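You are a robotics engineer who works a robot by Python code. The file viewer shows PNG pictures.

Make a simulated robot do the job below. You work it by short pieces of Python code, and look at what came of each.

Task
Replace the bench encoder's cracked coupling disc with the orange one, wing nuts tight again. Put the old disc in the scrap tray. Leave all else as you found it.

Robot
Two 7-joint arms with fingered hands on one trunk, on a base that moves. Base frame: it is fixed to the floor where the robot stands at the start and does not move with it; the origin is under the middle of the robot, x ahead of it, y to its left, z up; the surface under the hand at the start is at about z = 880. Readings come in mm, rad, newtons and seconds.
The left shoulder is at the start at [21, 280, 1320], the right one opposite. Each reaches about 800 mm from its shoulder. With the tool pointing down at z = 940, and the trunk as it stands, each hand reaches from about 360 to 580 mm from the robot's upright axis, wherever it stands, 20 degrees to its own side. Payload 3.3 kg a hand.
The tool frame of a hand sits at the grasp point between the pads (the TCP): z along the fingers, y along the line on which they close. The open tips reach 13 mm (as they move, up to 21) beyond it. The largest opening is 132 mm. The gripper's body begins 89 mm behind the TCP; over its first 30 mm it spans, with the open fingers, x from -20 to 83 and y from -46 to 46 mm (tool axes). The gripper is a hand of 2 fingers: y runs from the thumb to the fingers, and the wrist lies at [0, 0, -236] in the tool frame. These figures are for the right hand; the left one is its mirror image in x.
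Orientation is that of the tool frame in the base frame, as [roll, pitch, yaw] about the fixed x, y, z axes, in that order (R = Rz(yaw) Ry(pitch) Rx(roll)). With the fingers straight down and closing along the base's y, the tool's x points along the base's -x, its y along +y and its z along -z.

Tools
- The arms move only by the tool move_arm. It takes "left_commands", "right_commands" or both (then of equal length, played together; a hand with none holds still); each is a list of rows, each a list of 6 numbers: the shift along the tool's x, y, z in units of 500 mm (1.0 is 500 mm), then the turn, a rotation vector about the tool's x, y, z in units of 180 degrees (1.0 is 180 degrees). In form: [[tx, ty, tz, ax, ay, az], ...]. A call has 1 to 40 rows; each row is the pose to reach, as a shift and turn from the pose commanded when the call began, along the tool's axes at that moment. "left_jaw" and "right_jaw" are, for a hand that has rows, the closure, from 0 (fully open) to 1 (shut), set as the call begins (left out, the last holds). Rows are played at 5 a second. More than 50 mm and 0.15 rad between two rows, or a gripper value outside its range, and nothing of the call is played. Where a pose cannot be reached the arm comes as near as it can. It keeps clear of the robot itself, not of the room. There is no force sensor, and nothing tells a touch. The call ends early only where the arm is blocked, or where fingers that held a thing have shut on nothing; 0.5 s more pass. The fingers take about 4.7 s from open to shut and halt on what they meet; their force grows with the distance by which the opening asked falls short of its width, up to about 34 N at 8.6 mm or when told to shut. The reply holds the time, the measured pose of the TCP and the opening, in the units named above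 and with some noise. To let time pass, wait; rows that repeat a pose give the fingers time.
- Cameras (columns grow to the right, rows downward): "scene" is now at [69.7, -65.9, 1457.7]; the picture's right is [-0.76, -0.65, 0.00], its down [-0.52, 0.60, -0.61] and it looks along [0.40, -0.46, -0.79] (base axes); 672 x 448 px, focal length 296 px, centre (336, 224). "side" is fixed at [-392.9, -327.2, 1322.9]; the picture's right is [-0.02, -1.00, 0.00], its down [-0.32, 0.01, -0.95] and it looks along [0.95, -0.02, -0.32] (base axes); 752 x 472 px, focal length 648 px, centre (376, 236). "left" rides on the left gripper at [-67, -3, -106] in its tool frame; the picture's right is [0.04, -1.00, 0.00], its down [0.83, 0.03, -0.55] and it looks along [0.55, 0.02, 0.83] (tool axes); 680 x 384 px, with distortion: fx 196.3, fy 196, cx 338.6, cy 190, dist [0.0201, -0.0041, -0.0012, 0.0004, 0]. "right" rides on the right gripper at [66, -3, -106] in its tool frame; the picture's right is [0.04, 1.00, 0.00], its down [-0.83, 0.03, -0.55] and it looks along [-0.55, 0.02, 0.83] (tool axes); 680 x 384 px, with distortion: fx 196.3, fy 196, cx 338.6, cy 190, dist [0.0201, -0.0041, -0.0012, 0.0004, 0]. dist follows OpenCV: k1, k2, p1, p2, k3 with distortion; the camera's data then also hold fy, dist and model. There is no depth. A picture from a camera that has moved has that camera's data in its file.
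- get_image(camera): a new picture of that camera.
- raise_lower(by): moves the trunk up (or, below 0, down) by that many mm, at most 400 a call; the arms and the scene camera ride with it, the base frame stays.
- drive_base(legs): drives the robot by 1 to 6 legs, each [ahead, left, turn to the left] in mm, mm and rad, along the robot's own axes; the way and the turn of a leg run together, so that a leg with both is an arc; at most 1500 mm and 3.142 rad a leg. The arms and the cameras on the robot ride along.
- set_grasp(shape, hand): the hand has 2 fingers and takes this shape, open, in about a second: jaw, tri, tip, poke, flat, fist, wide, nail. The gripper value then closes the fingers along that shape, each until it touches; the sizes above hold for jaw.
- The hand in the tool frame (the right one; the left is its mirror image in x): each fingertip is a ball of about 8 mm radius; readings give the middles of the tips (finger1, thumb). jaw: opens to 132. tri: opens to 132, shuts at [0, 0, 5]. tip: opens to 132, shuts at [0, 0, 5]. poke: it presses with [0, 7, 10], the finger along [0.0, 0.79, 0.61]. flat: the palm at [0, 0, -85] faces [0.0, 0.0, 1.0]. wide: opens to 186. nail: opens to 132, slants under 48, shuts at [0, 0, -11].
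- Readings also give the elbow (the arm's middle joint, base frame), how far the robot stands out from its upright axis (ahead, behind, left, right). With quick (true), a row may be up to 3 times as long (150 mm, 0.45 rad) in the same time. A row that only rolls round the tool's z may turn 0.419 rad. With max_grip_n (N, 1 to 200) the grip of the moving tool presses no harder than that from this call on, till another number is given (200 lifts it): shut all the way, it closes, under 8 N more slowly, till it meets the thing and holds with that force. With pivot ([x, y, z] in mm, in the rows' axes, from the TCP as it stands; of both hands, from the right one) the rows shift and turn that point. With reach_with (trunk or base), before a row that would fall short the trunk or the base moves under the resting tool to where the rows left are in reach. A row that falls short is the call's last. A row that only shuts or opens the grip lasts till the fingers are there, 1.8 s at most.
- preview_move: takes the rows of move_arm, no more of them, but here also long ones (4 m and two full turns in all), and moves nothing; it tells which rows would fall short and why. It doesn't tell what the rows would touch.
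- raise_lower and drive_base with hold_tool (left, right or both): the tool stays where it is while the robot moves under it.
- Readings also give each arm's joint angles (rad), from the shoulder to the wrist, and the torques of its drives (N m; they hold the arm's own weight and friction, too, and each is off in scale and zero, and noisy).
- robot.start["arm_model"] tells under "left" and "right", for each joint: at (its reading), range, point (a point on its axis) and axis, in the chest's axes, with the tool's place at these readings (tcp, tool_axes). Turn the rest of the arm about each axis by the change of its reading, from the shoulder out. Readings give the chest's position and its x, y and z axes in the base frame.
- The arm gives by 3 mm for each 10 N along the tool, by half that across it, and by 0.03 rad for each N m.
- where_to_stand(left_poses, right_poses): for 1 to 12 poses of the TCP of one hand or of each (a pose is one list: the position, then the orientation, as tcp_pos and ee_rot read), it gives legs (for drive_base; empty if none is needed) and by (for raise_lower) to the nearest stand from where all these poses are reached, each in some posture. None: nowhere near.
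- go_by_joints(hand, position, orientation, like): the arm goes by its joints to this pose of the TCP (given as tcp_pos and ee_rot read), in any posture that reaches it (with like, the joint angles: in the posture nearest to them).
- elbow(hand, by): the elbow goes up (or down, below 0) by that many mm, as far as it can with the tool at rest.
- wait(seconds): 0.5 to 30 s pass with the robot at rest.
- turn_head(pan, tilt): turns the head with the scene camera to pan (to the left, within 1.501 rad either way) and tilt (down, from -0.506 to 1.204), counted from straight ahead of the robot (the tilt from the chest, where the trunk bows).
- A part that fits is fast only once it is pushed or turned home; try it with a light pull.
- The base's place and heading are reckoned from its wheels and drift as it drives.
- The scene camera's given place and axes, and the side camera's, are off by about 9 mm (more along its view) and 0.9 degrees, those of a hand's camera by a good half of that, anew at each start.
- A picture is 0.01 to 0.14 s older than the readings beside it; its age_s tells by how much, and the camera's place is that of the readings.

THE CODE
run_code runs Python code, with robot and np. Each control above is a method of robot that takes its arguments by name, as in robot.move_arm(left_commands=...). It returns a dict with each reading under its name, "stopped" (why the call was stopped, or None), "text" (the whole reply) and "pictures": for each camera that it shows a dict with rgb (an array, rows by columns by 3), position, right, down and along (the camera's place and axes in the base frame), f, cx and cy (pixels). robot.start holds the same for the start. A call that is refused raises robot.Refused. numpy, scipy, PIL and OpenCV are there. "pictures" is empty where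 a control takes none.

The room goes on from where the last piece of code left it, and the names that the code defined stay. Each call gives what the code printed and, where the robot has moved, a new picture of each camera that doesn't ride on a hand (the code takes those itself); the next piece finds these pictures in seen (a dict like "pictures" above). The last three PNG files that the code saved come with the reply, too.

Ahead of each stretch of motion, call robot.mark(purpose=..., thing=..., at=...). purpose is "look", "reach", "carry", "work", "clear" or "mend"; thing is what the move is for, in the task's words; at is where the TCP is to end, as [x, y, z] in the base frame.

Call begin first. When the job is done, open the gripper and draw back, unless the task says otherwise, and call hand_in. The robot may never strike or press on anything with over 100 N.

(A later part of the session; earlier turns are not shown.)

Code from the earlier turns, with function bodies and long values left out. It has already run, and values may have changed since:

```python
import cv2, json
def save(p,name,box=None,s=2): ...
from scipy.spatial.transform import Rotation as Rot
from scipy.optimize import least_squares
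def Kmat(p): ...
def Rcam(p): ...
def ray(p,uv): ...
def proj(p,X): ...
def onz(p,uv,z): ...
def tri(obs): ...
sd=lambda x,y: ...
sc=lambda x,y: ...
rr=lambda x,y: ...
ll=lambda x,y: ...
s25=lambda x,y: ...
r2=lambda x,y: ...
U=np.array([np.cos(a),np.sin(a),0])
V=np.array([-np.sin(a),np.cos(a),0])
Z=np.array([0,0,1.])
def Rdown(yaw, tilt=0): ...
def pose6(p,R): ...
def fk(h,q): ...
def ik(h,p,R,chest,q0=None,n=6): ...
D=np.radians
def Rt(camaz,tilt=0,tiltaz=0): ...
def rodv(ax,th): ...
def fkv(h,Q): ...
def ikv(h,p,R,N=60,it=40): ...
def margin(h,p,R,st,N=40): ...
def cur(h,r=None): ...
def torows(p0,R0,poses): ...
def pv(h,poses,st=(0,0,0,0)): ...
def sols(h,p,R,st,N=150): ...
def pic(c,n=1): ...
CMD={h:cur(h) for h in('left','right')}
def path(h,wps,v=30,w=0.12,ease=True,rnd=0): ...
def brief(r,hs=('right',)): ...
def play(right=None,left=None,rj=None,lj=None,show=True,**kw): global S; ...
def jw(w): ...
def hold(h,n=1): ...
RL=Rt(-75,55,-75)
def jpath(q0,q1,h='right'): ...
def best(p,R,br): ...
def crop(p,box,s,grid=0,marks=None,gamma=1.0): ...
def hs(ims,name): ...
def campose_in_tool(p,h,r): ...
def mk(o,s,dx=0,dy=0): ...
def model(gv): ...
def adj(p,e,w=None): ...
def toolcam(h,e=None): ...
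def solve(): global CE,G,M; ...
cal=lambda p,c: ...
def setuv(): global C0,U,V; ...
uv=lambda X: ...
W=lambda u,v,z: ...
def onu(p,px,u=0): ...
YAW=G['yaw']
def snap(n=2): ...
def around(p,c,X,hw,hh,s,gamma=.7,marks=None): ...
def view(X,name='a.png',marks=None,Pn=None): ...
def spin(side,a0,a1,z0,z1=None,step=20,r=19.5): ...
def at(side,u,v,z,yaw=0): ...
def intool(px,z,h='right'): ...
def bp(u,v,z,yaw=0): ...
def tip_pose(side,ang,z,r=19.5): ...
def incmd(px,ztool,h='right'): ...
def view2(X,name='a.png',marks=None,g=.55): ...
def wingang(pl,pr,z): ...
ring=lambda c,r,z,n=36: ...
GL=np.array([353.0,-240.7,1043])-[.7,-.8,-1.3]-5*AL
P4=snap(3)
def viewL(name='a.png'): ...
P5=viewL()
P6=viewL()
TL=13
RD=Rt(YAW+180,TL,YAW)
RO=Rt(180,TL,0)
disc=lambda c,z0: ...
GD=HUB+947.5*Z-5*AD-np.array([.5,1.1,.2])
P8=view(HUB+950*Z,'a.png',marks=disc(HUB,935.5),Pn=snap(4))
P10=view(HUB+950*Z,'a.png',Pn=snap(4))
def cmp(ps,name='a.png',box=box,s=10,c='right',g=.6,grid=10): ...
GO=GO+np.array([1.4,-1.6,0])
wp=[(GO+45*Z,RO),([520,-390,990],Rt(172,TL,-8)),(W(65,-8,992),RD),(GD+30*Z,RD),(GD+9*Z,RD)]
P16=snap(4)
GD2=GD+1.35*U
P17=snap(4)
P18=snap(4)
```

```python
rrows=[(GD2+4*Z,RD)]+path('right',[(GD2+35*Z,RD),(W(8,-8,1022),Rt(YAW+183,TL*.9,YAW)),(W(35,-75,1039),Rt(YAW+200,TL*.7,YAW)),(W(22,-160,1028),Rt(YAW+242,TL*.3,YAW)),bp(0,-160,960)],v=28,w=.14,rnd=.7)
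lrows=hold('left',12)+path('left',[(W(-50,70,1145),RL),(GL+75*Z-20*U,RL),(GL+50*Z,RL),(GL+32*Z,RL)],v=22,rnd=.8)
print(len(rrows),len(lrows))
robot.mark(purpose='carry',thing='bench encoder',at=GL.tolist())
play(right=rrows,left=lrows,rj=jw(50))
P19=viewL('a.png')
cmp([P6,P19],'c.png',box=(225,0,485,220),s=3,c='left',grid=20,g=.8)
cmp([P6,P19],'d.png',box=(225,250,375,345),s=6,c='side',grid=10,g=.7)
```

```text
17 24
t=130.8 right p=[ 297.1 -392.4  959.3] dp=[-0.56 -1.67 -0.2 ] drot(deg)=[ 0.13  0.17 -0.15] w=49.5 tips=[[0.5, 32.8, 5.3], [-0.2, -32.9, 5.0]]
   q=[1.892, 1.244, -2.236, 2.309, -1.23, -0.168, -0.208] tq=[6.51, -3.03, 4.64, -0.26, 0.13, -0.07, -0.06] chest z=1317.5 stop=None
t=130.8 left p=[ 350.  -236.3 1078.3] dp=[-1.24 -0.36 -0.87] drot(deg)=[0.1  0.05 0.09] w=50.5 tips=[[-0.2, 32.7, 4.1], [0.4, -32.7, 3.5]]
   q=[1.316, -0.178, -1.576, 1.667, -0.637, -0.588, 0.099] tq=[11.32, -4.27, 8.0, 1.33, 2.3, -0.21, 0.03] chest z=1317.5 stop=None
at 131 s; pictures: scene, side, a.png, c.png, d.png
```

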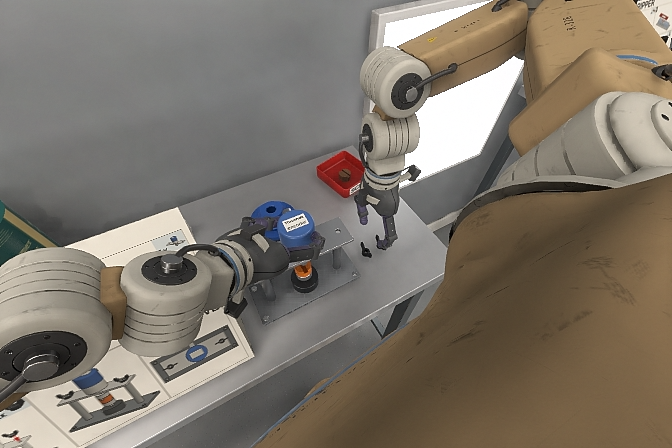

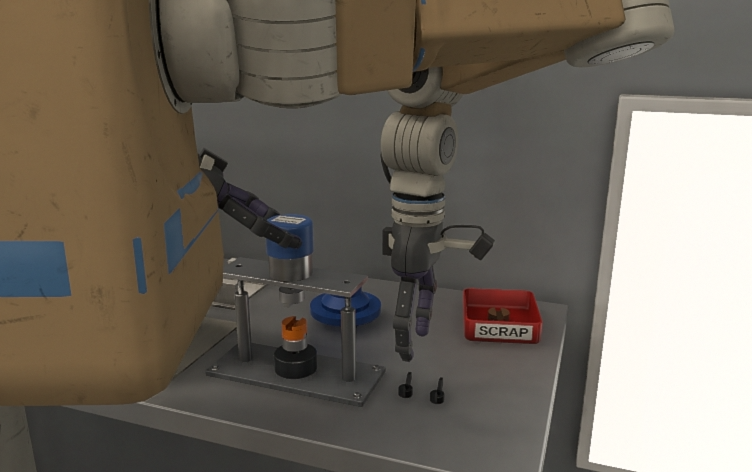

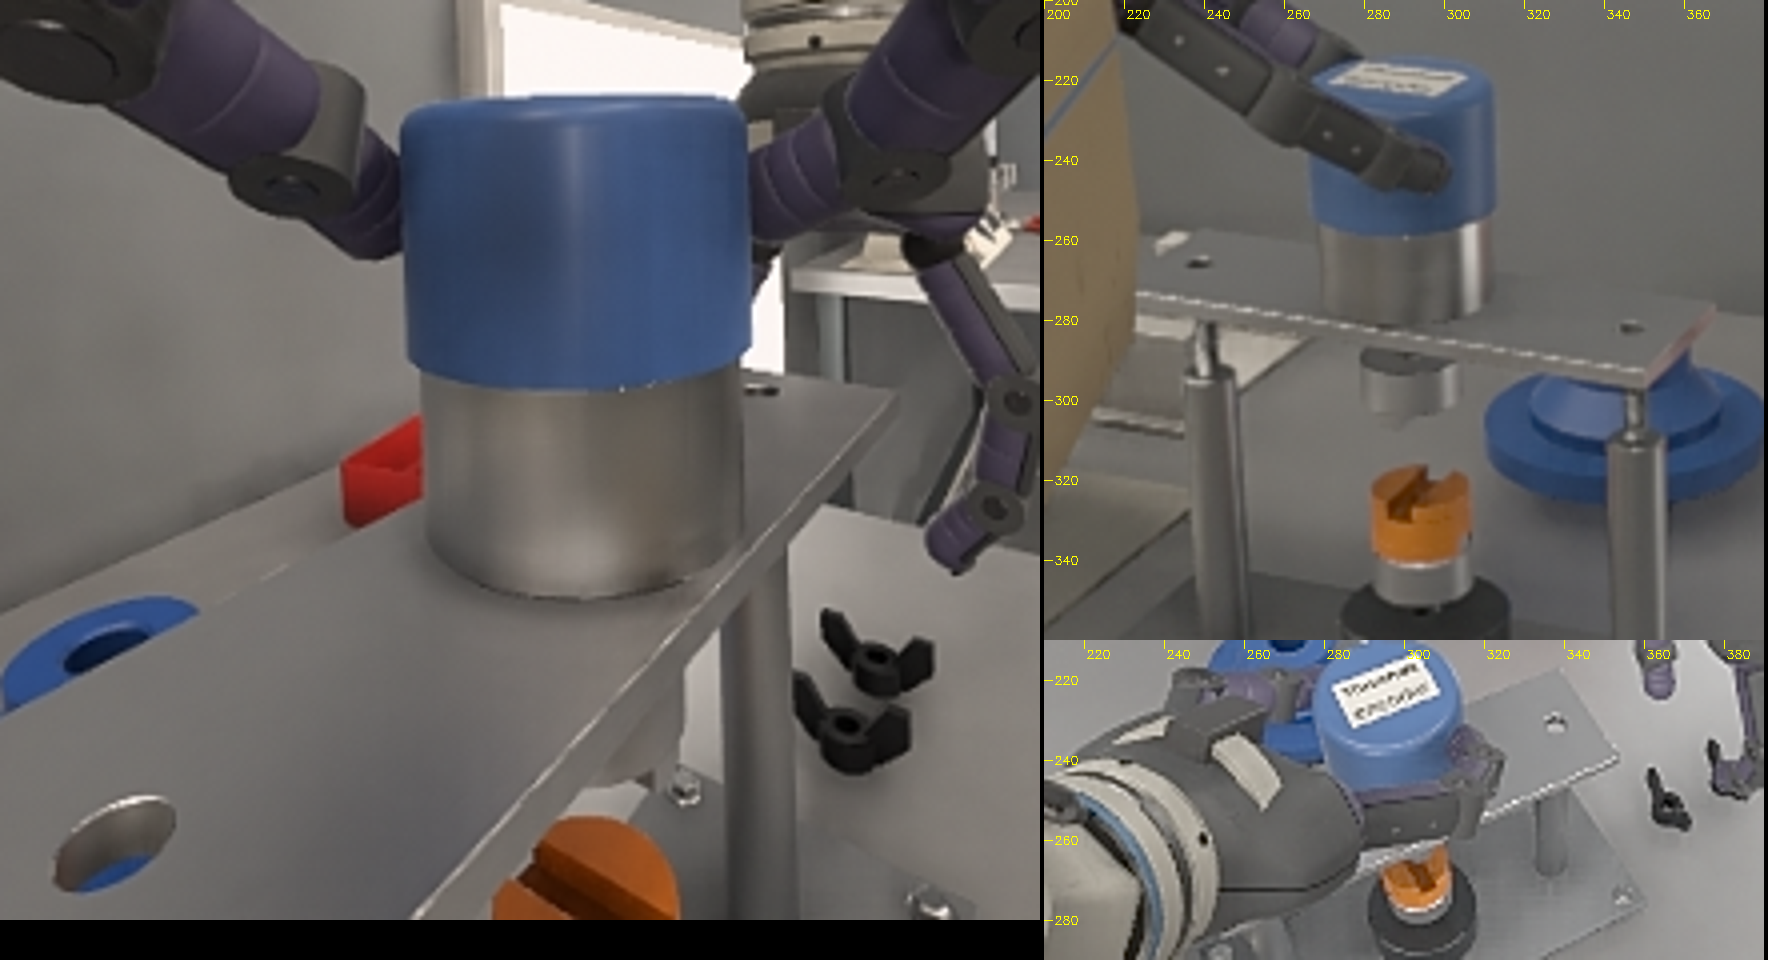

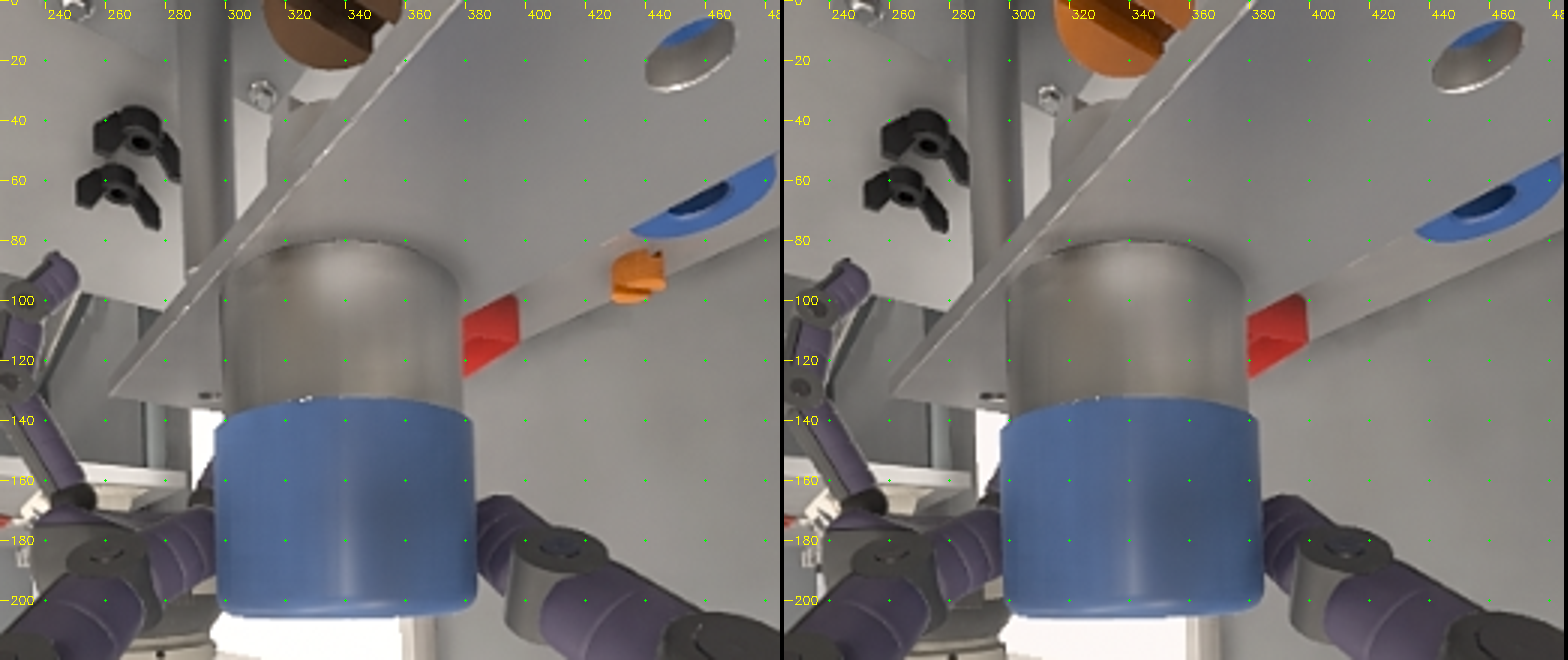

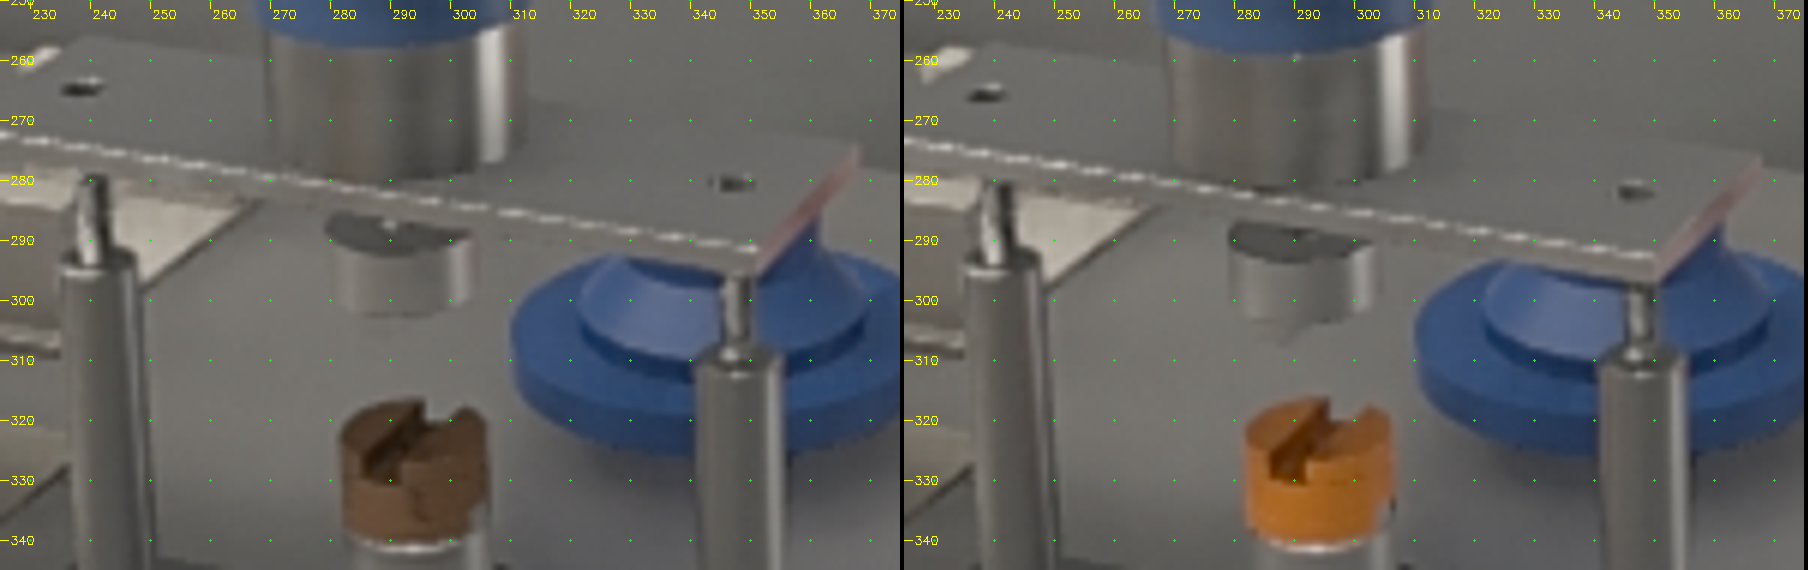

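```python
def gray(p): return cv2.cvtColor(p['rgb'],cv2.COLOR_RGB2GRAY).astype(np.float32)
def match(pa,pb,xy,guess,hw=8,hh=None,sr=4,up=8):
    hh=hh or hw
    A=cv2.getRectSubPix(gray(pa),(2*hw+1,2*hh+1),(float(xy[0])-.5,float(xy[1])-.5)); B=cv2.getRectSubPix(gray(pb),(2*(hw+sr)+1,2*(hh+sr)+1),(float(guess[0])-.5,float(guess[1])-.5))
    A=cv2.resize(A,None,fx=up,fy=up,interpolation=cv2.INTER_CUBIC);B=cv2.resize(B,None,fx=up,fy=up,interpolation=cv2.INTER_CUBIC)
    r=cv2.matchTemplate(B,A,cv2.TM_CCOEFF_NORMED); _,m,_,l=cv2.minMaxLoc(r)
    return np.array(guess)+np.array(l)/up-sr,m
def offs(Pa,Pb,dz,items):
    """pixel shift of features beyond what the nominal motion predicts; and its jacobian in u,v,z"""
    for c,nm,X,mov,hw in items:
        qa,qb=cal(Pa[c],c),cal(Pb[c],c); X=np.array(X,float); Xb=X+mov*dz*Z
        xa=proj(qa,X)[0]; g_=proj(qb,Xb)[0]; xb,m=match(Pa[c],Pb[c],xa,g_,hw)
        J=np.array([proj(qb,Xb+e)[0]-g_ for e in (U,V,Z)]).T
        print(c,nm,'at',g_.round(),'res',xb-g_,'ncc',round(m,2),'J',J[0],J[1])
items=[('side','label',W(0,0,1060),1,16),('side','pFR',M['pFR'],1,6),('side','caplow',W(-27,-10,1020),1,12),
('scene','label',W(0,0,1060),1,12),('scene','pFR',M['pFR'],1,7),('scene','sFR',M['sFR'],0,6),('scene','nut',W(0,-150,888),0,9),('scene','knob',W(-22,12,900),0,8),
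('left','sFR',M['sFR'],0,7),('left','nutL',W(0,-150,888),0,12),('left','nutR',W(0,-190,888),0,12),('left','pFR',M['pFR'],1,6),('left','caplow',W(-17,23,1020),1,25),('left','bodylow',W(-16,22,991),1,16),
('right','nutL',W(0,-150,888),0,15),('right','sFR',M['sFR'],0,7)]
offs(P4,P19,32,items)
hs([crop(P4['right'],(270,190,410,384),5,10,gamma=.7),crop(P19['right'],(270,190,410,384),5,10,gamma=.7)],'a.png')
```

```text
side label at [290. 220.] res [-1.    0.75] ncc 0.95 J [ 0.37 -0.74 -0.03] [-0.23 -0.08 -0.79]
side pFR at [352. 292.] res [-2.75  1.25] ncc 0.8 J [ 0.31 -0.8  -0.01] [-0.32 -0.12 -0.79]
side caplow at [288. 259.] res [-0.62  0.62] ncc 0.95 J [ 0.38 -0.76 -0.03] [-0.28 -0.1  -0.79]
scene label at [295. 223.] res [0.38 1.  ] ncc 0.92 J [-0.27 -0.59 -0.07] [-0.45  0.25 -0.39]
scene pFR at [354. 238.] res [0.25 2.  ] ncc 0.55 J [-0.29 -0.48  0.03] [-0.41  0.22 -0.32]
scene sFR at [355. 274.] res [-0.88  0.25] ncc 0.56 J [-0.24 -0.4   0.03] [-0.37  0.2  -0.22]
scene nut at [366. 252.] res [0. 0.] ncc 0.99 J [-0.24 -0.38  0.04] [-0.33  0.18 -0.24]
scene knob at [304. 291.] res [0. 0.] ncc 0.98 J [-0.21 -0.45 -0.04] [-0.41  0.22 -0.21]
left sFR at [249.   0.] res [1.5  1.25] ncc 0.64 J [1.09 0.18 0.04] [ 0.54 -0.84  1.01]
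left nutL at [271.  45.] res [0.5  1.38] ncc 0.94 J [0.78 0.21 0.03] [ 0.31 -0.49  0.77]
left nutR at [264.  62.] res [0.5  1.12] ncc 0.94 J [0.71 0.17 0.02] [ 0.24 -0.39  0.68]
left pFR at [262. 132.] res [-3.    0.25] ncc 0.91 J [1.06 0.25 0.03] [ 0.15 -0.28  1.01]
left caplow at [339. 131.] res [-0.88  1.  ] ncc 0.94 J [1.54 1.06 0.06] [ 0.28 -0.53  1.87]
left bodylow at [338.  78.] res [-1.    0.75] ncc 0.96 J [1.53 1.04 0.06] [ 0.56 -0.94  1.85]
right nutL at [338. 161.] res [ 1.25 -0.5 ] ncc 1.0 J [-1.02 -0.04  0.  ] [-0.04  0.93  0.44]
right sFR at [367. 204.] res [ 1.5  -0.25] ncc 0.94 J [-0.89 -0.11  0.11] [-0.03  0.71  0.55]
at 131 s; pictures: a.png
```

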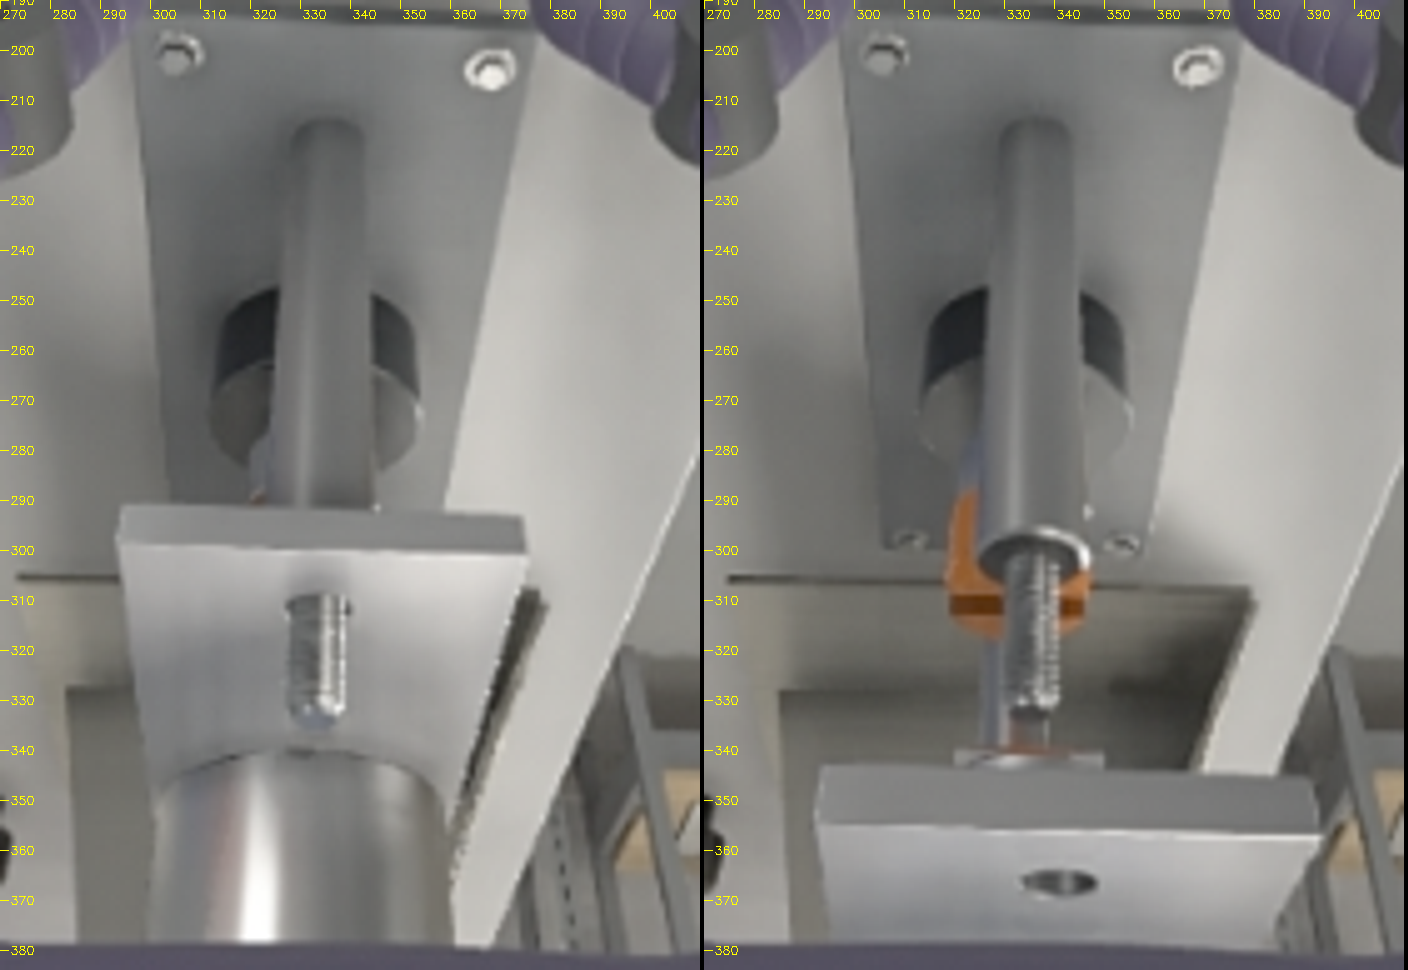

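```python
hs([crop(P4['right'],(285,280,400,380),8,10,gamma=.8),crop(P19['right'],(285,280,400,380),8,10,gamma=.8)],'a.png')
hs([np.vstack([crop(p['left'],(420,0,540,60),7,10,gamma=.8),crop(p['left'],(240,95,360,155),7,10,gamma=.8)]) for p in (P4,P19)],'b.png')
```

```text
at 131 s; pictures: a.png, b.png
```

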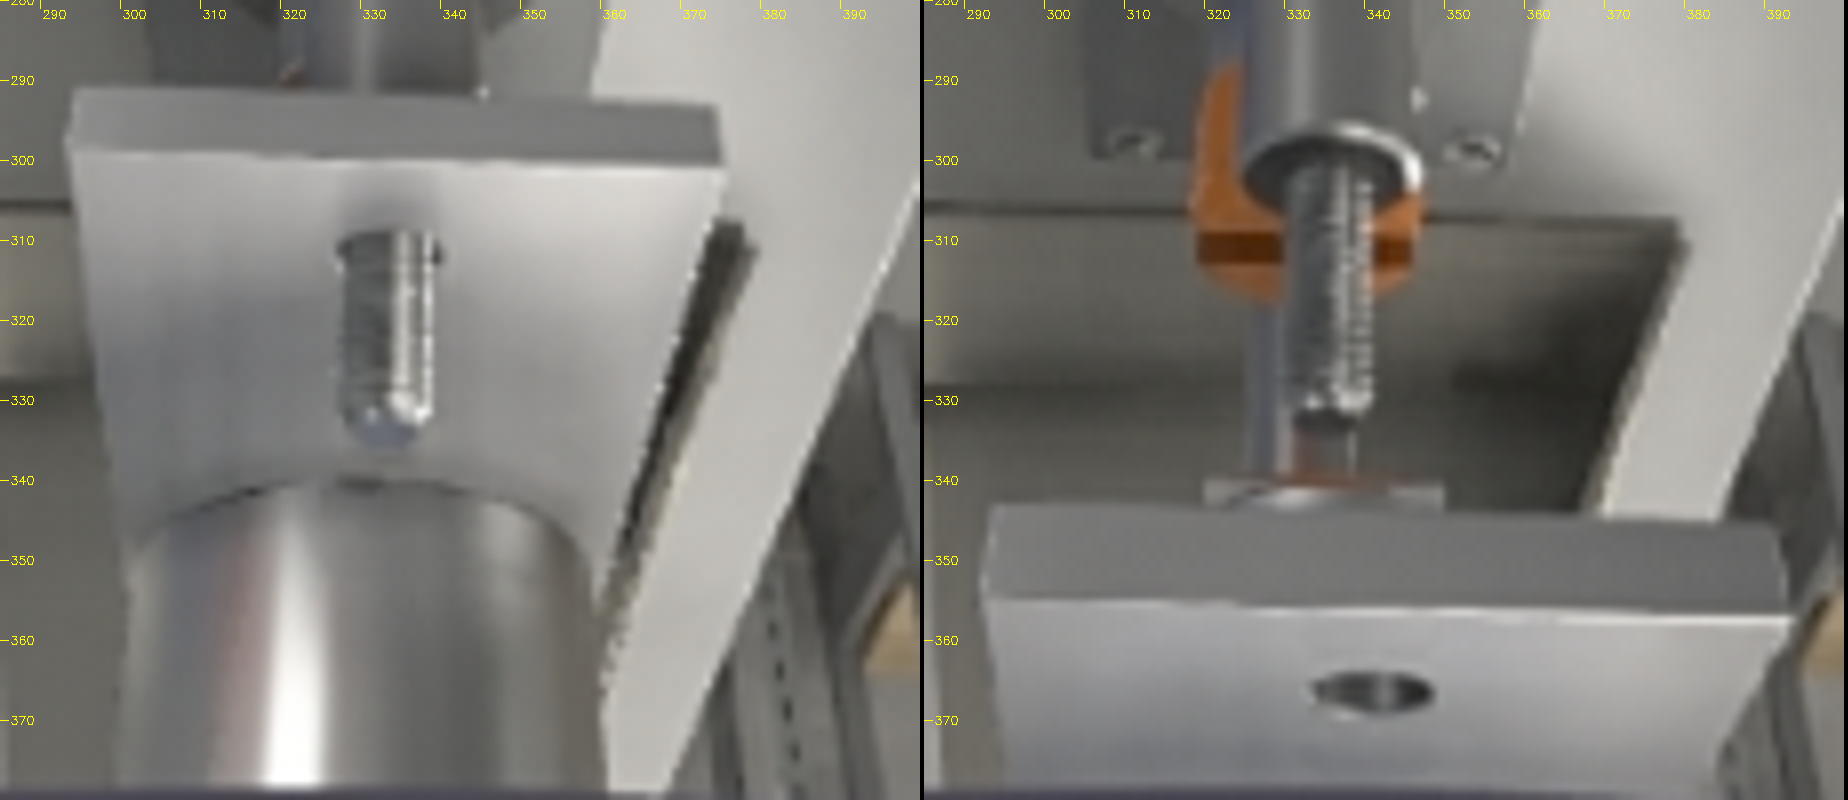

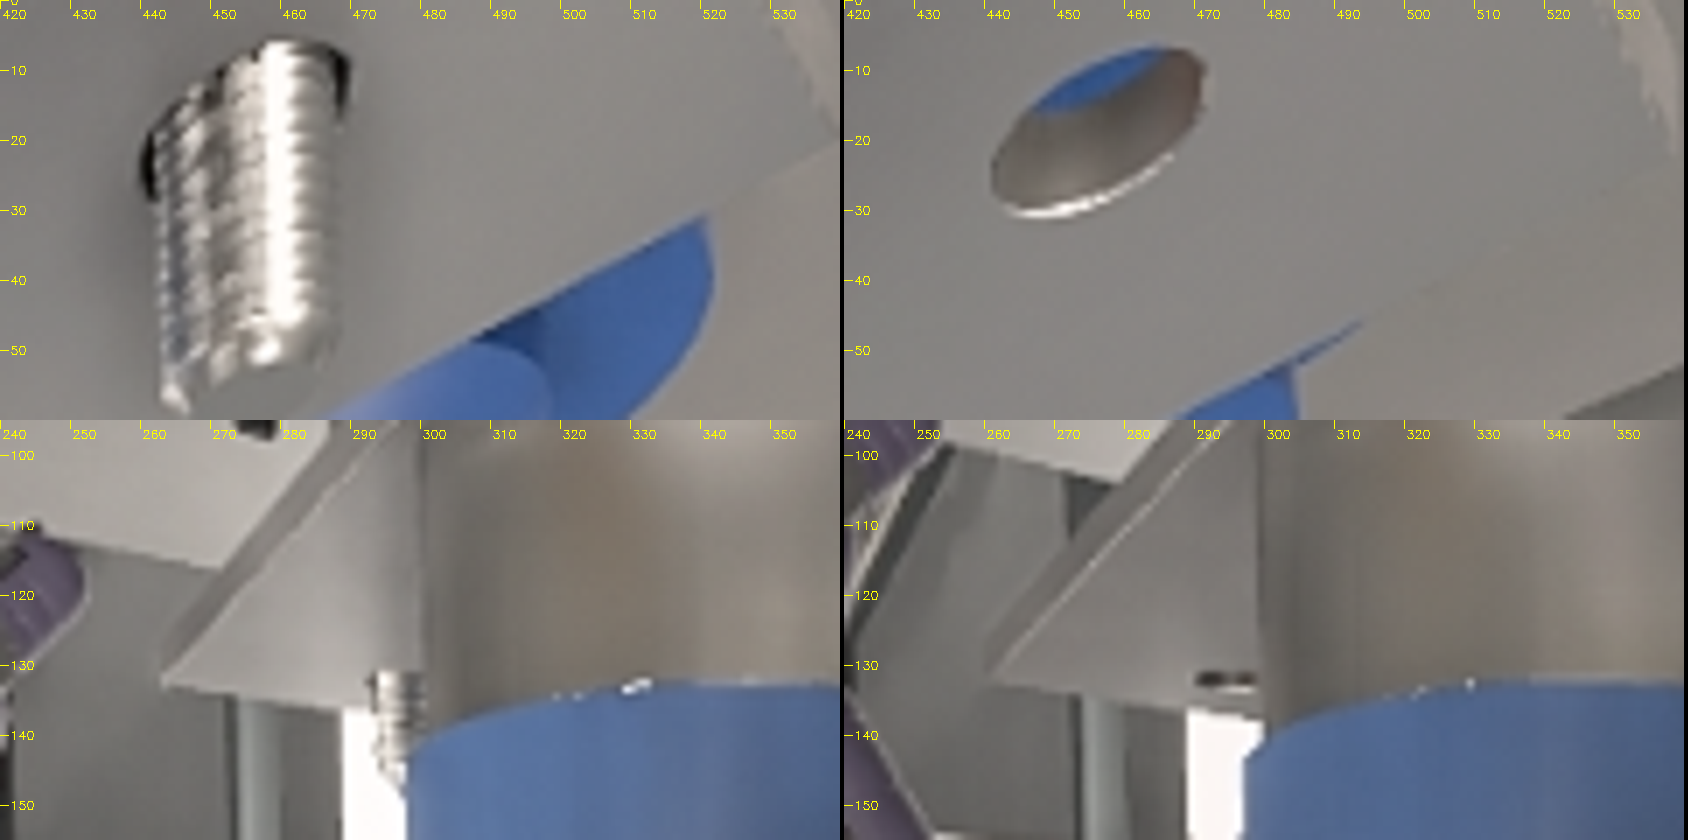

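```python
def bridge_fit(Pa,Pb,dz,auto,manual):
    obs=[]
    for c,nm,X,mov,hw in auto:
        qa,qb=cal(Pa[c],c),cal(Pb[c],c); X=np.array(X,float); xa=proj(qa,X)[0]; xb,m=match(Pa[c],Pb[c],xa,proj(qb,X+mov*dz*Z)[0],hw)
        if m>.85: obs.append((c,nm,X,mov,xb))
    for c,nm,X,mov,xa,xb in manual:
        o,v=ray(cal(Pa[c],c),xa); obs.append((c,nm,o+v*((np.array(X)-o)@v),mov,np.array(xb)))
    c0=W(0,0,990); B=np.array([U,V,Z]).T; cs=['right','left','scene']
    def res(x,pr=False):
        R=Rot.from_rotvec(B@D(x[3:6])); out=[]
        for c,nm,X,mov,xb in obs:
            w=x[6+6*cs.index(c):12+6*cs.index(c)] if c in cs else np.zeros(6)
            Xb=c0+R.apply(X-c0)+B@x[:3]+dz*Z if mov else X
            r=proj(adj(Pb[c],CE[c],w),Xb)[0]-xb; out.append(r/.3)
            if pr and np.abs(r).max()>.5: print(c,nm,r)
        w=x[6:].reshape(3,6); return np.concatenate(out+[(w[:,:3]/1.2).ravel(),(w[:,3:]/.2).ravel()])
    s=least_squares(res,np.zeros(24),loss='soft_l1',f_scale=2); res(s.x,True)
    print('du dv dz',s.x[:3],'rot u v z',s.x[3:6],'sd',np.sqrt(np.diag(np.linalg.inv(s.jac.T@s.jac)))[:6]); return s.x[:6]
qL=cal(P4['left'],'left'); far=lambda px,d: (lambda o,v:o+v*d)(*ray(qL,px))
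auto=[i for i in items if i[1]!='pFR']+[('left','win',far((365,232),650),0,10),('left','far',far((165,153),1200),0,10),('right','sBR',M['sBR'],0,7),('right','nutR',W(0,-190,888),0,15),('scene','board',W(-50,195,945),0,14)]
man=[('right','pBR',M['pBR'],1,(293.4,298.6),(292.3,354.6)),('right','pFR',M['pFR'],1,(375.6,301.2),(393.4,357)),('right','hole',W(0,-75,990),1,(333.7,311.5),(341.1,366.5)),('right','stud',W(0,-75,1002),0,(333,333.5),(335,332.8)),
('left','holeL',W(0,75,990),1,(455,17.8),(456.3,18.8)),('left','pFR',M['pFR'],1,(263,132.4),(260.4,132)),('left','holeR',W(0,-75,990),1,(296.6,132.5),(294.5,132.3))]
xb=bridge_fit(P4,P19,32,auto,man)
```

```text
side caplow [-0.63  0.27]
left caplow [0.1  0.53]
right hole [-0.12 -0.6 ]
du dv dz [-2.12  0.12 -0.33] rot u v z [ 0.2  -0.03 -1.05] sd [0.27 0.28 0.23 0.13 0.19 0.14]
at 131 s; pictures: none, as the robot has not moved
```

```python
def corr(p,R,x):
    Rc=Rot.from_euler('z',-D(x[5])); c0=W(0,0,990)
    return c0+Rc.apply(p-c0)-x[0]*U-x[1]*V, Rc*R
GL2,RL2=corr(GL,RL,xb)
robot.mark(purpose='carry',thing='bench encoder',at=GL2.tolist())
play(left=[(GL2+dz*Z,RL2) for dz in (29,25,22,21)])
P20=snap(3)
hs([crop(P20['right'],(285,280,400,380),8,10,gamma=.8),np.vstack([crop(P20['left'],(420,0,540,60),7,10,gamma=.8),crop(P20['left'],(240,95,360,155),7,10,gamma=.8)])],'a.png')
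hs([crop(P20['left'],(270,0,400,100),7,10,gamma=.8)[::-1,::-1],crop(P20['side'],(225,250,375,345),6,10,gamma=.7)],'b.png')
```

```text
t=132.6 left p=[ 352.6 -236.1 1068.5] dp=[-0.51  0.74  0.33] drot(deg)=[ 0.18  0.18 -0.08] w=50.5 tips=[[-0.2, 32.7, 4.1], [0.4, -32.7, 3.5]]
   q=[1.293, -0.18, -1.597, 1.653, -0.607, -0.606, 0.082] tq=[11.96, -3.54, 7.98, 1.93, 2.12, -0.24, 0.11] chest z=1317.5 stop=None
at 133 s; pictures: scene, side, a.png, b.png
```

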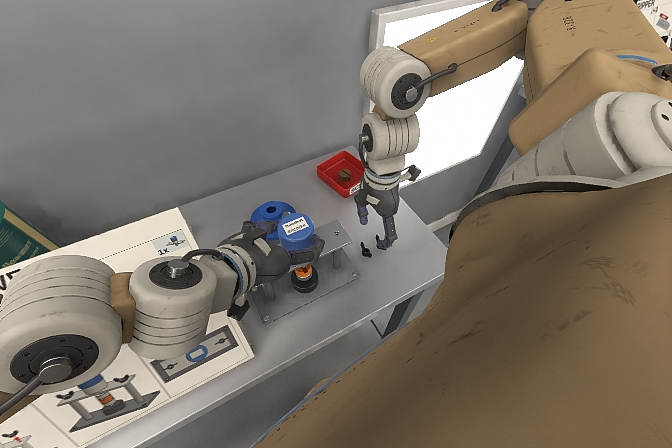

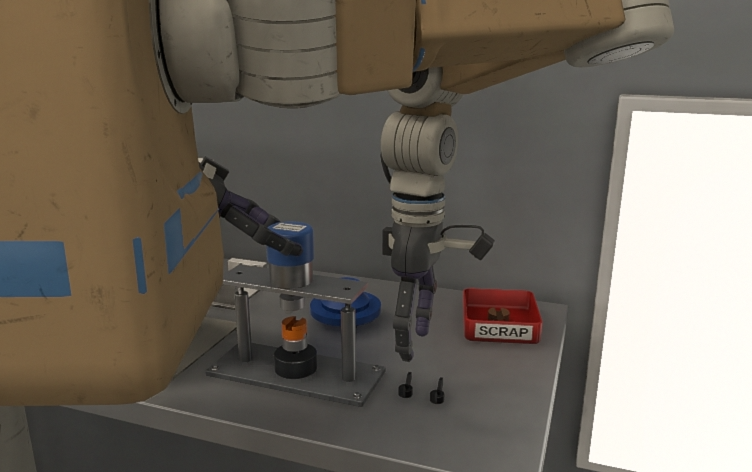

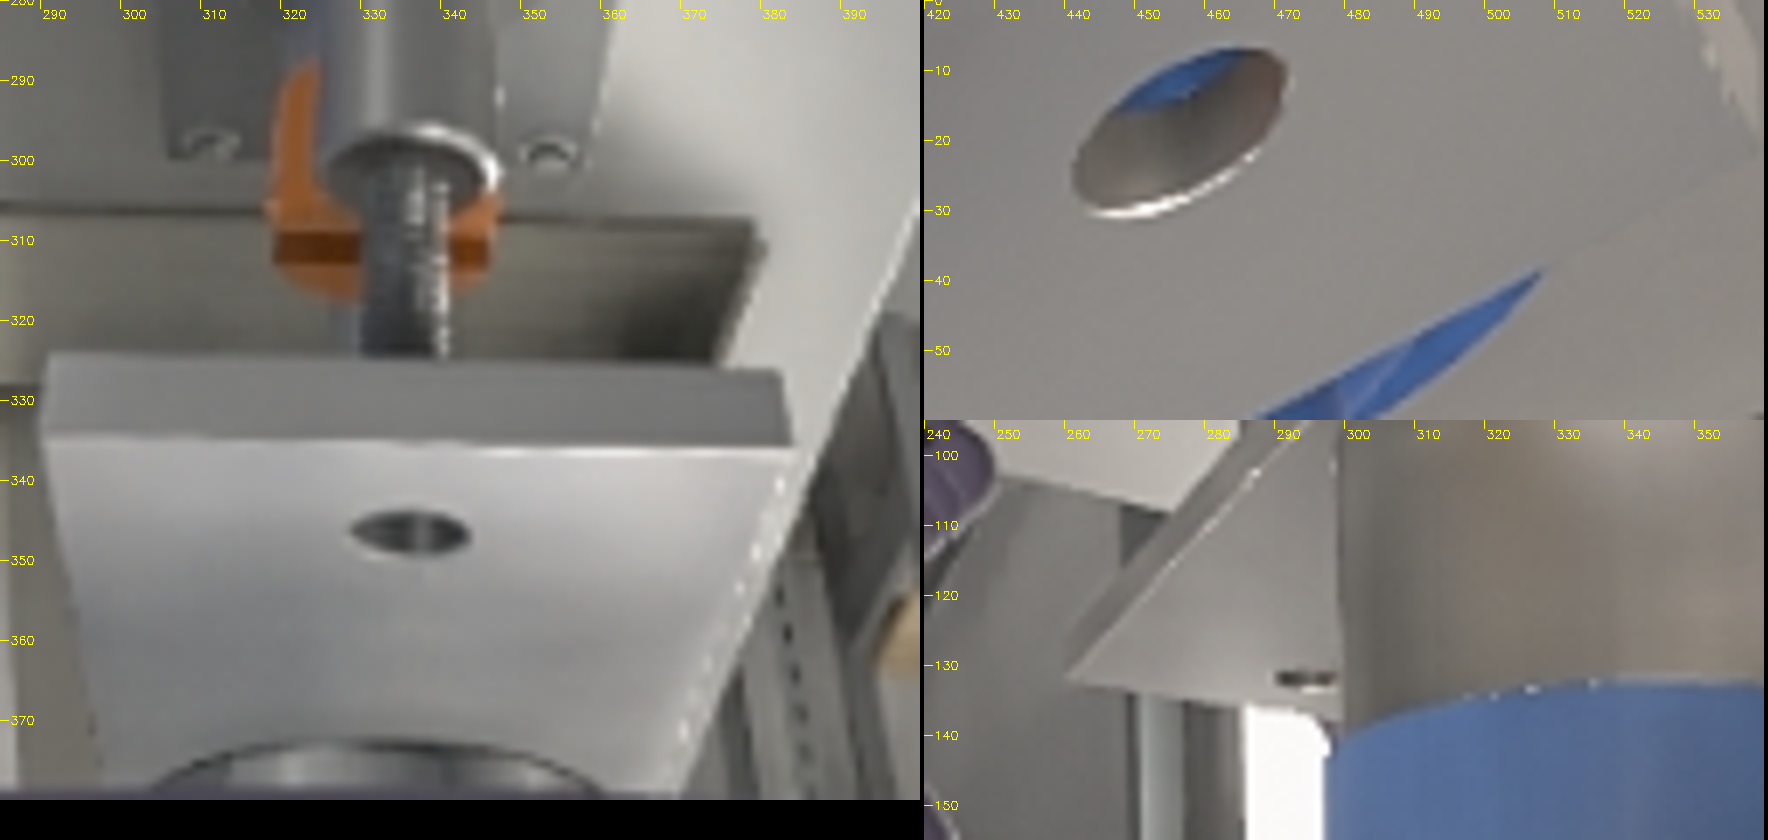

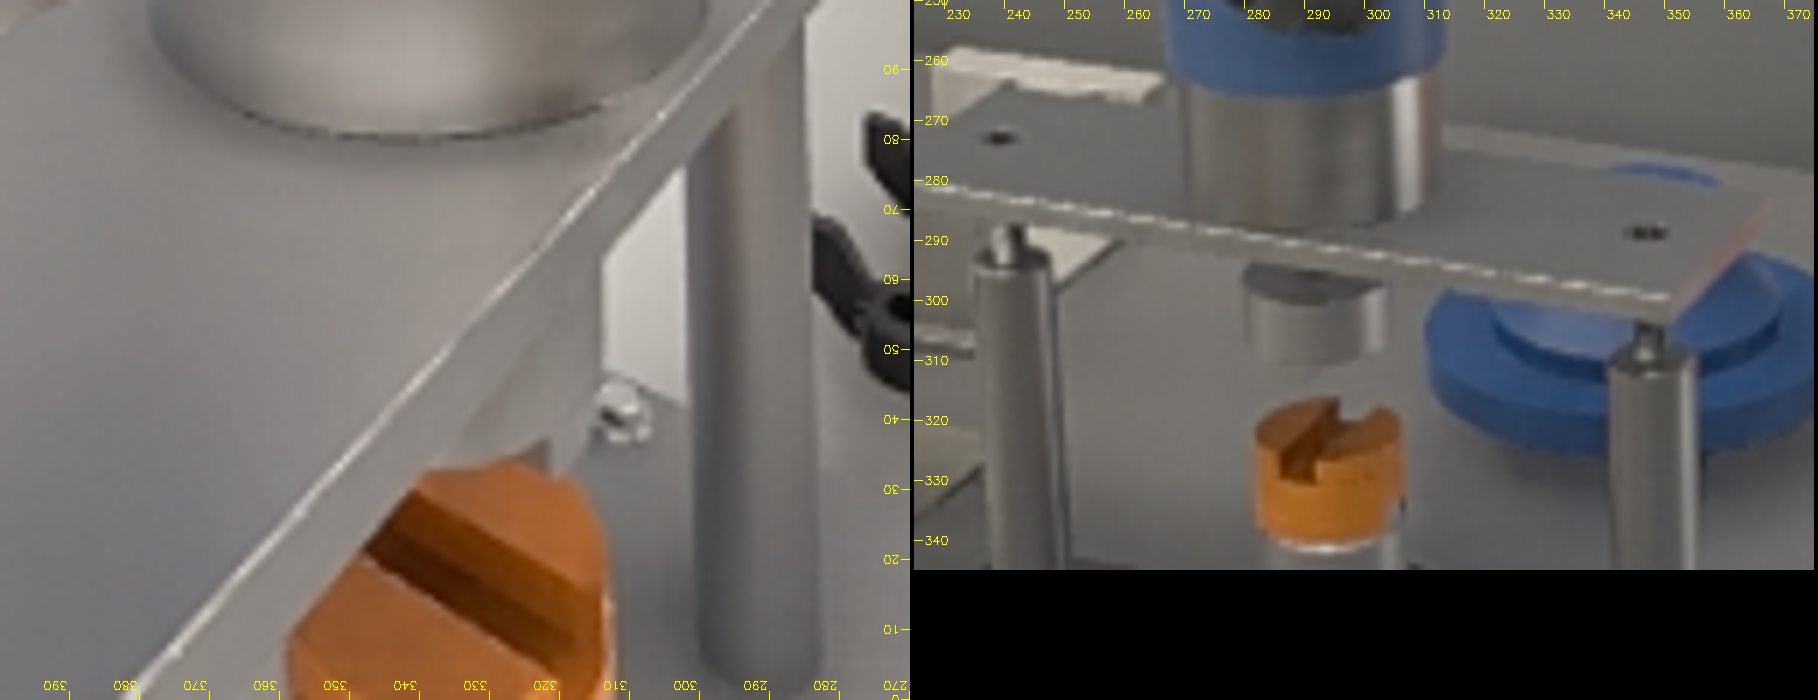

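```python
man2=[('right','pBR',M['pBR'],1,(293.4,298.6),(290,334.2)),('right','pFR',M['pFR'],1,(375.6,301.2),(384.6,336.3)),('right','hole',W(0,-75,990),1,(333.7,311.5),(336.3,346.7)),('right','stud',W(0,-75,1002),0,(333,333.5),(335,332.8))]+man[4:]
xb2=bridge_fit(P4,P20,21,auto,man2)
if np.abs(xb2[:2]).max()<1.5:
    GL3,RL3=corr(GL2,RL2,xb2)
    robot.mark(purpose='carry',thing='bench encoder',at=GL3.tolist())
    play(left=[(GL3+dz*Z,RL3) for dz in (20,18.5,17,15,13,11,9)])
    P21=viewL('a.png')
    hs([crop(P21['right'],(285,280,400,380),8,10,gamma=.8)],'b.png')
```

```text
left caplow [0.08 0.52]
du dv dz [-0.6   0.43  0.72] rot u v z [ 0.2   0.08 -0.04] sd [0.24 0.24 0.21 0.13 0.2  0.13]
t=134.3 left p=[ 353.  -239.2 1056.1] dp=[-0.51 -1.74 -0.07] drot(deg)=[ 0.17  0.21 -0.11] w=50.5 tips=[[-0.2, 32.7, 4.1], [0.4, -32.7, 3.5]]
   q=[1.271, -0.182, -1.627, 1.628, -0.564, -0.602, 0.044] tq=[11.18, -3.82, 7.91, 1.91, 2.31, -0.26, 0.02] chest z=1317.5 stop=None
at 134 s; pictures: scene, side, a.png, b.png
```

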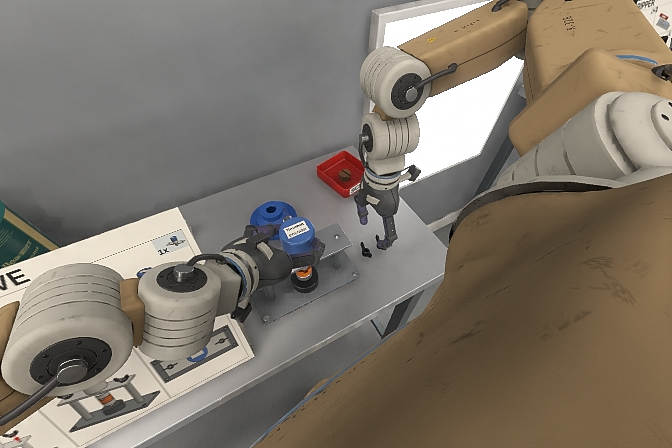

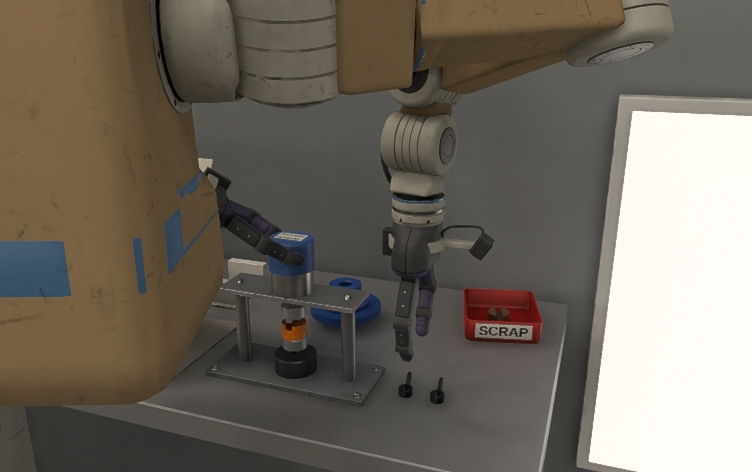

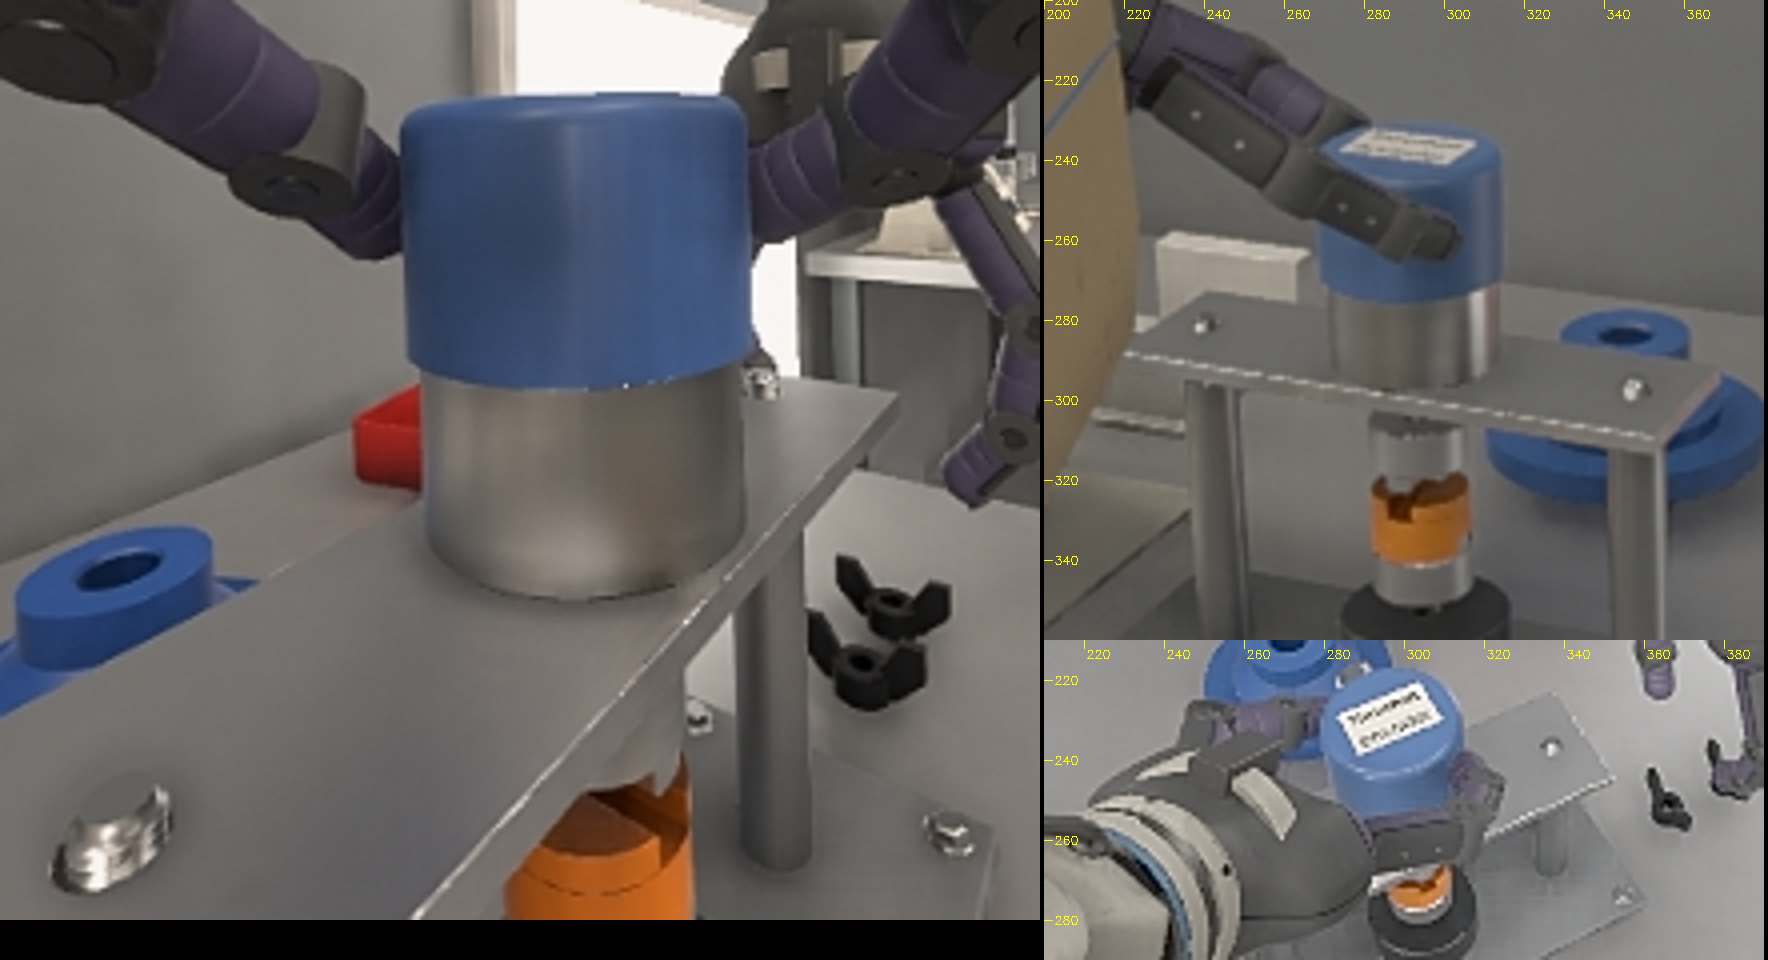

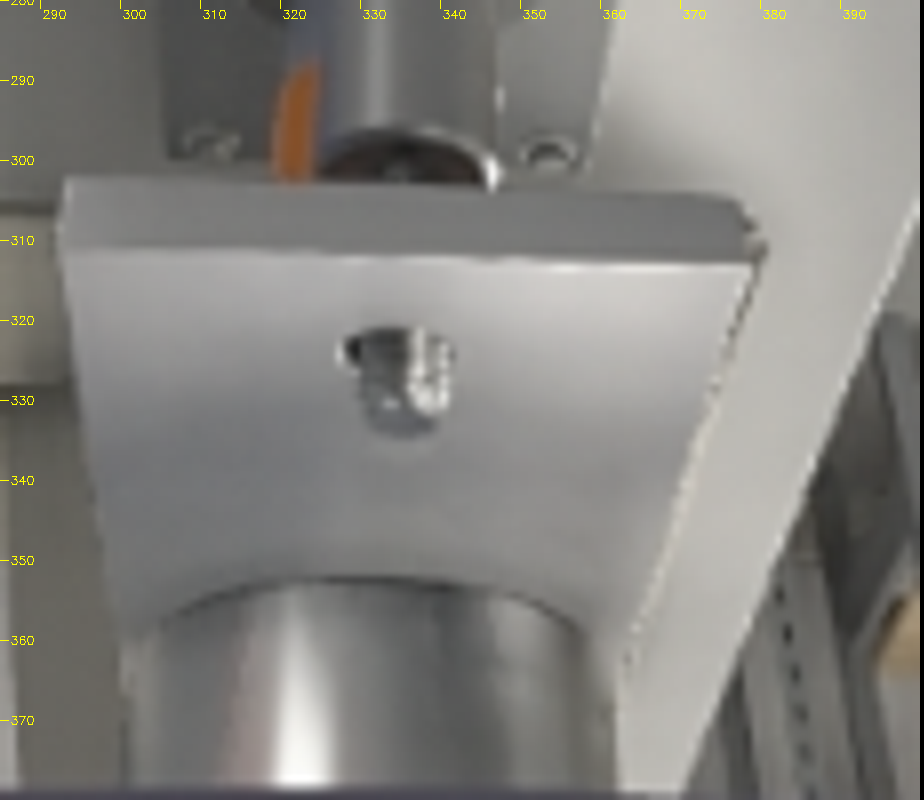

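```python
GL3=GL3-0.4*U+0.1*V
robot.mark(purpose='carry',thing='bench encoder',at=GL3.tolist())
play(left=[(GL3+dz*Z,RL3) for dz in (7.5,6,4.5,3,1.5,0,-1.5)])
P22=viewL('a.png')
cmp([P4,P22],'b.png',box=(225,265,375,360),s=6,c='side',grid=10,g=.7)
cmp([P4,P22],'c.png',box=(285,280,400,380),s=7,c='right',grid=10,g=.8)
```

```text
t=136.0 left p=[ 352.9 -237.4 1046.2] dp=[-0.28 -0.18  0.53] drot(deg)=[ 0.06  0.18 -0.11] w=50.5 tips=[[-0.2, 32.7, 4.1], [0.4, -32.7, 3.5]]
   q=[1.251, -0.176, -1.648, 1.62, -0.529, -0.602, 0.014] tq=[10.79, -3.52, 7.13, 2.11, 1.91, -0.17, 0.05] chest z=1317.6 stop=None
at 136 s; pictures: scene, side, a.png, b.png, c.png
```

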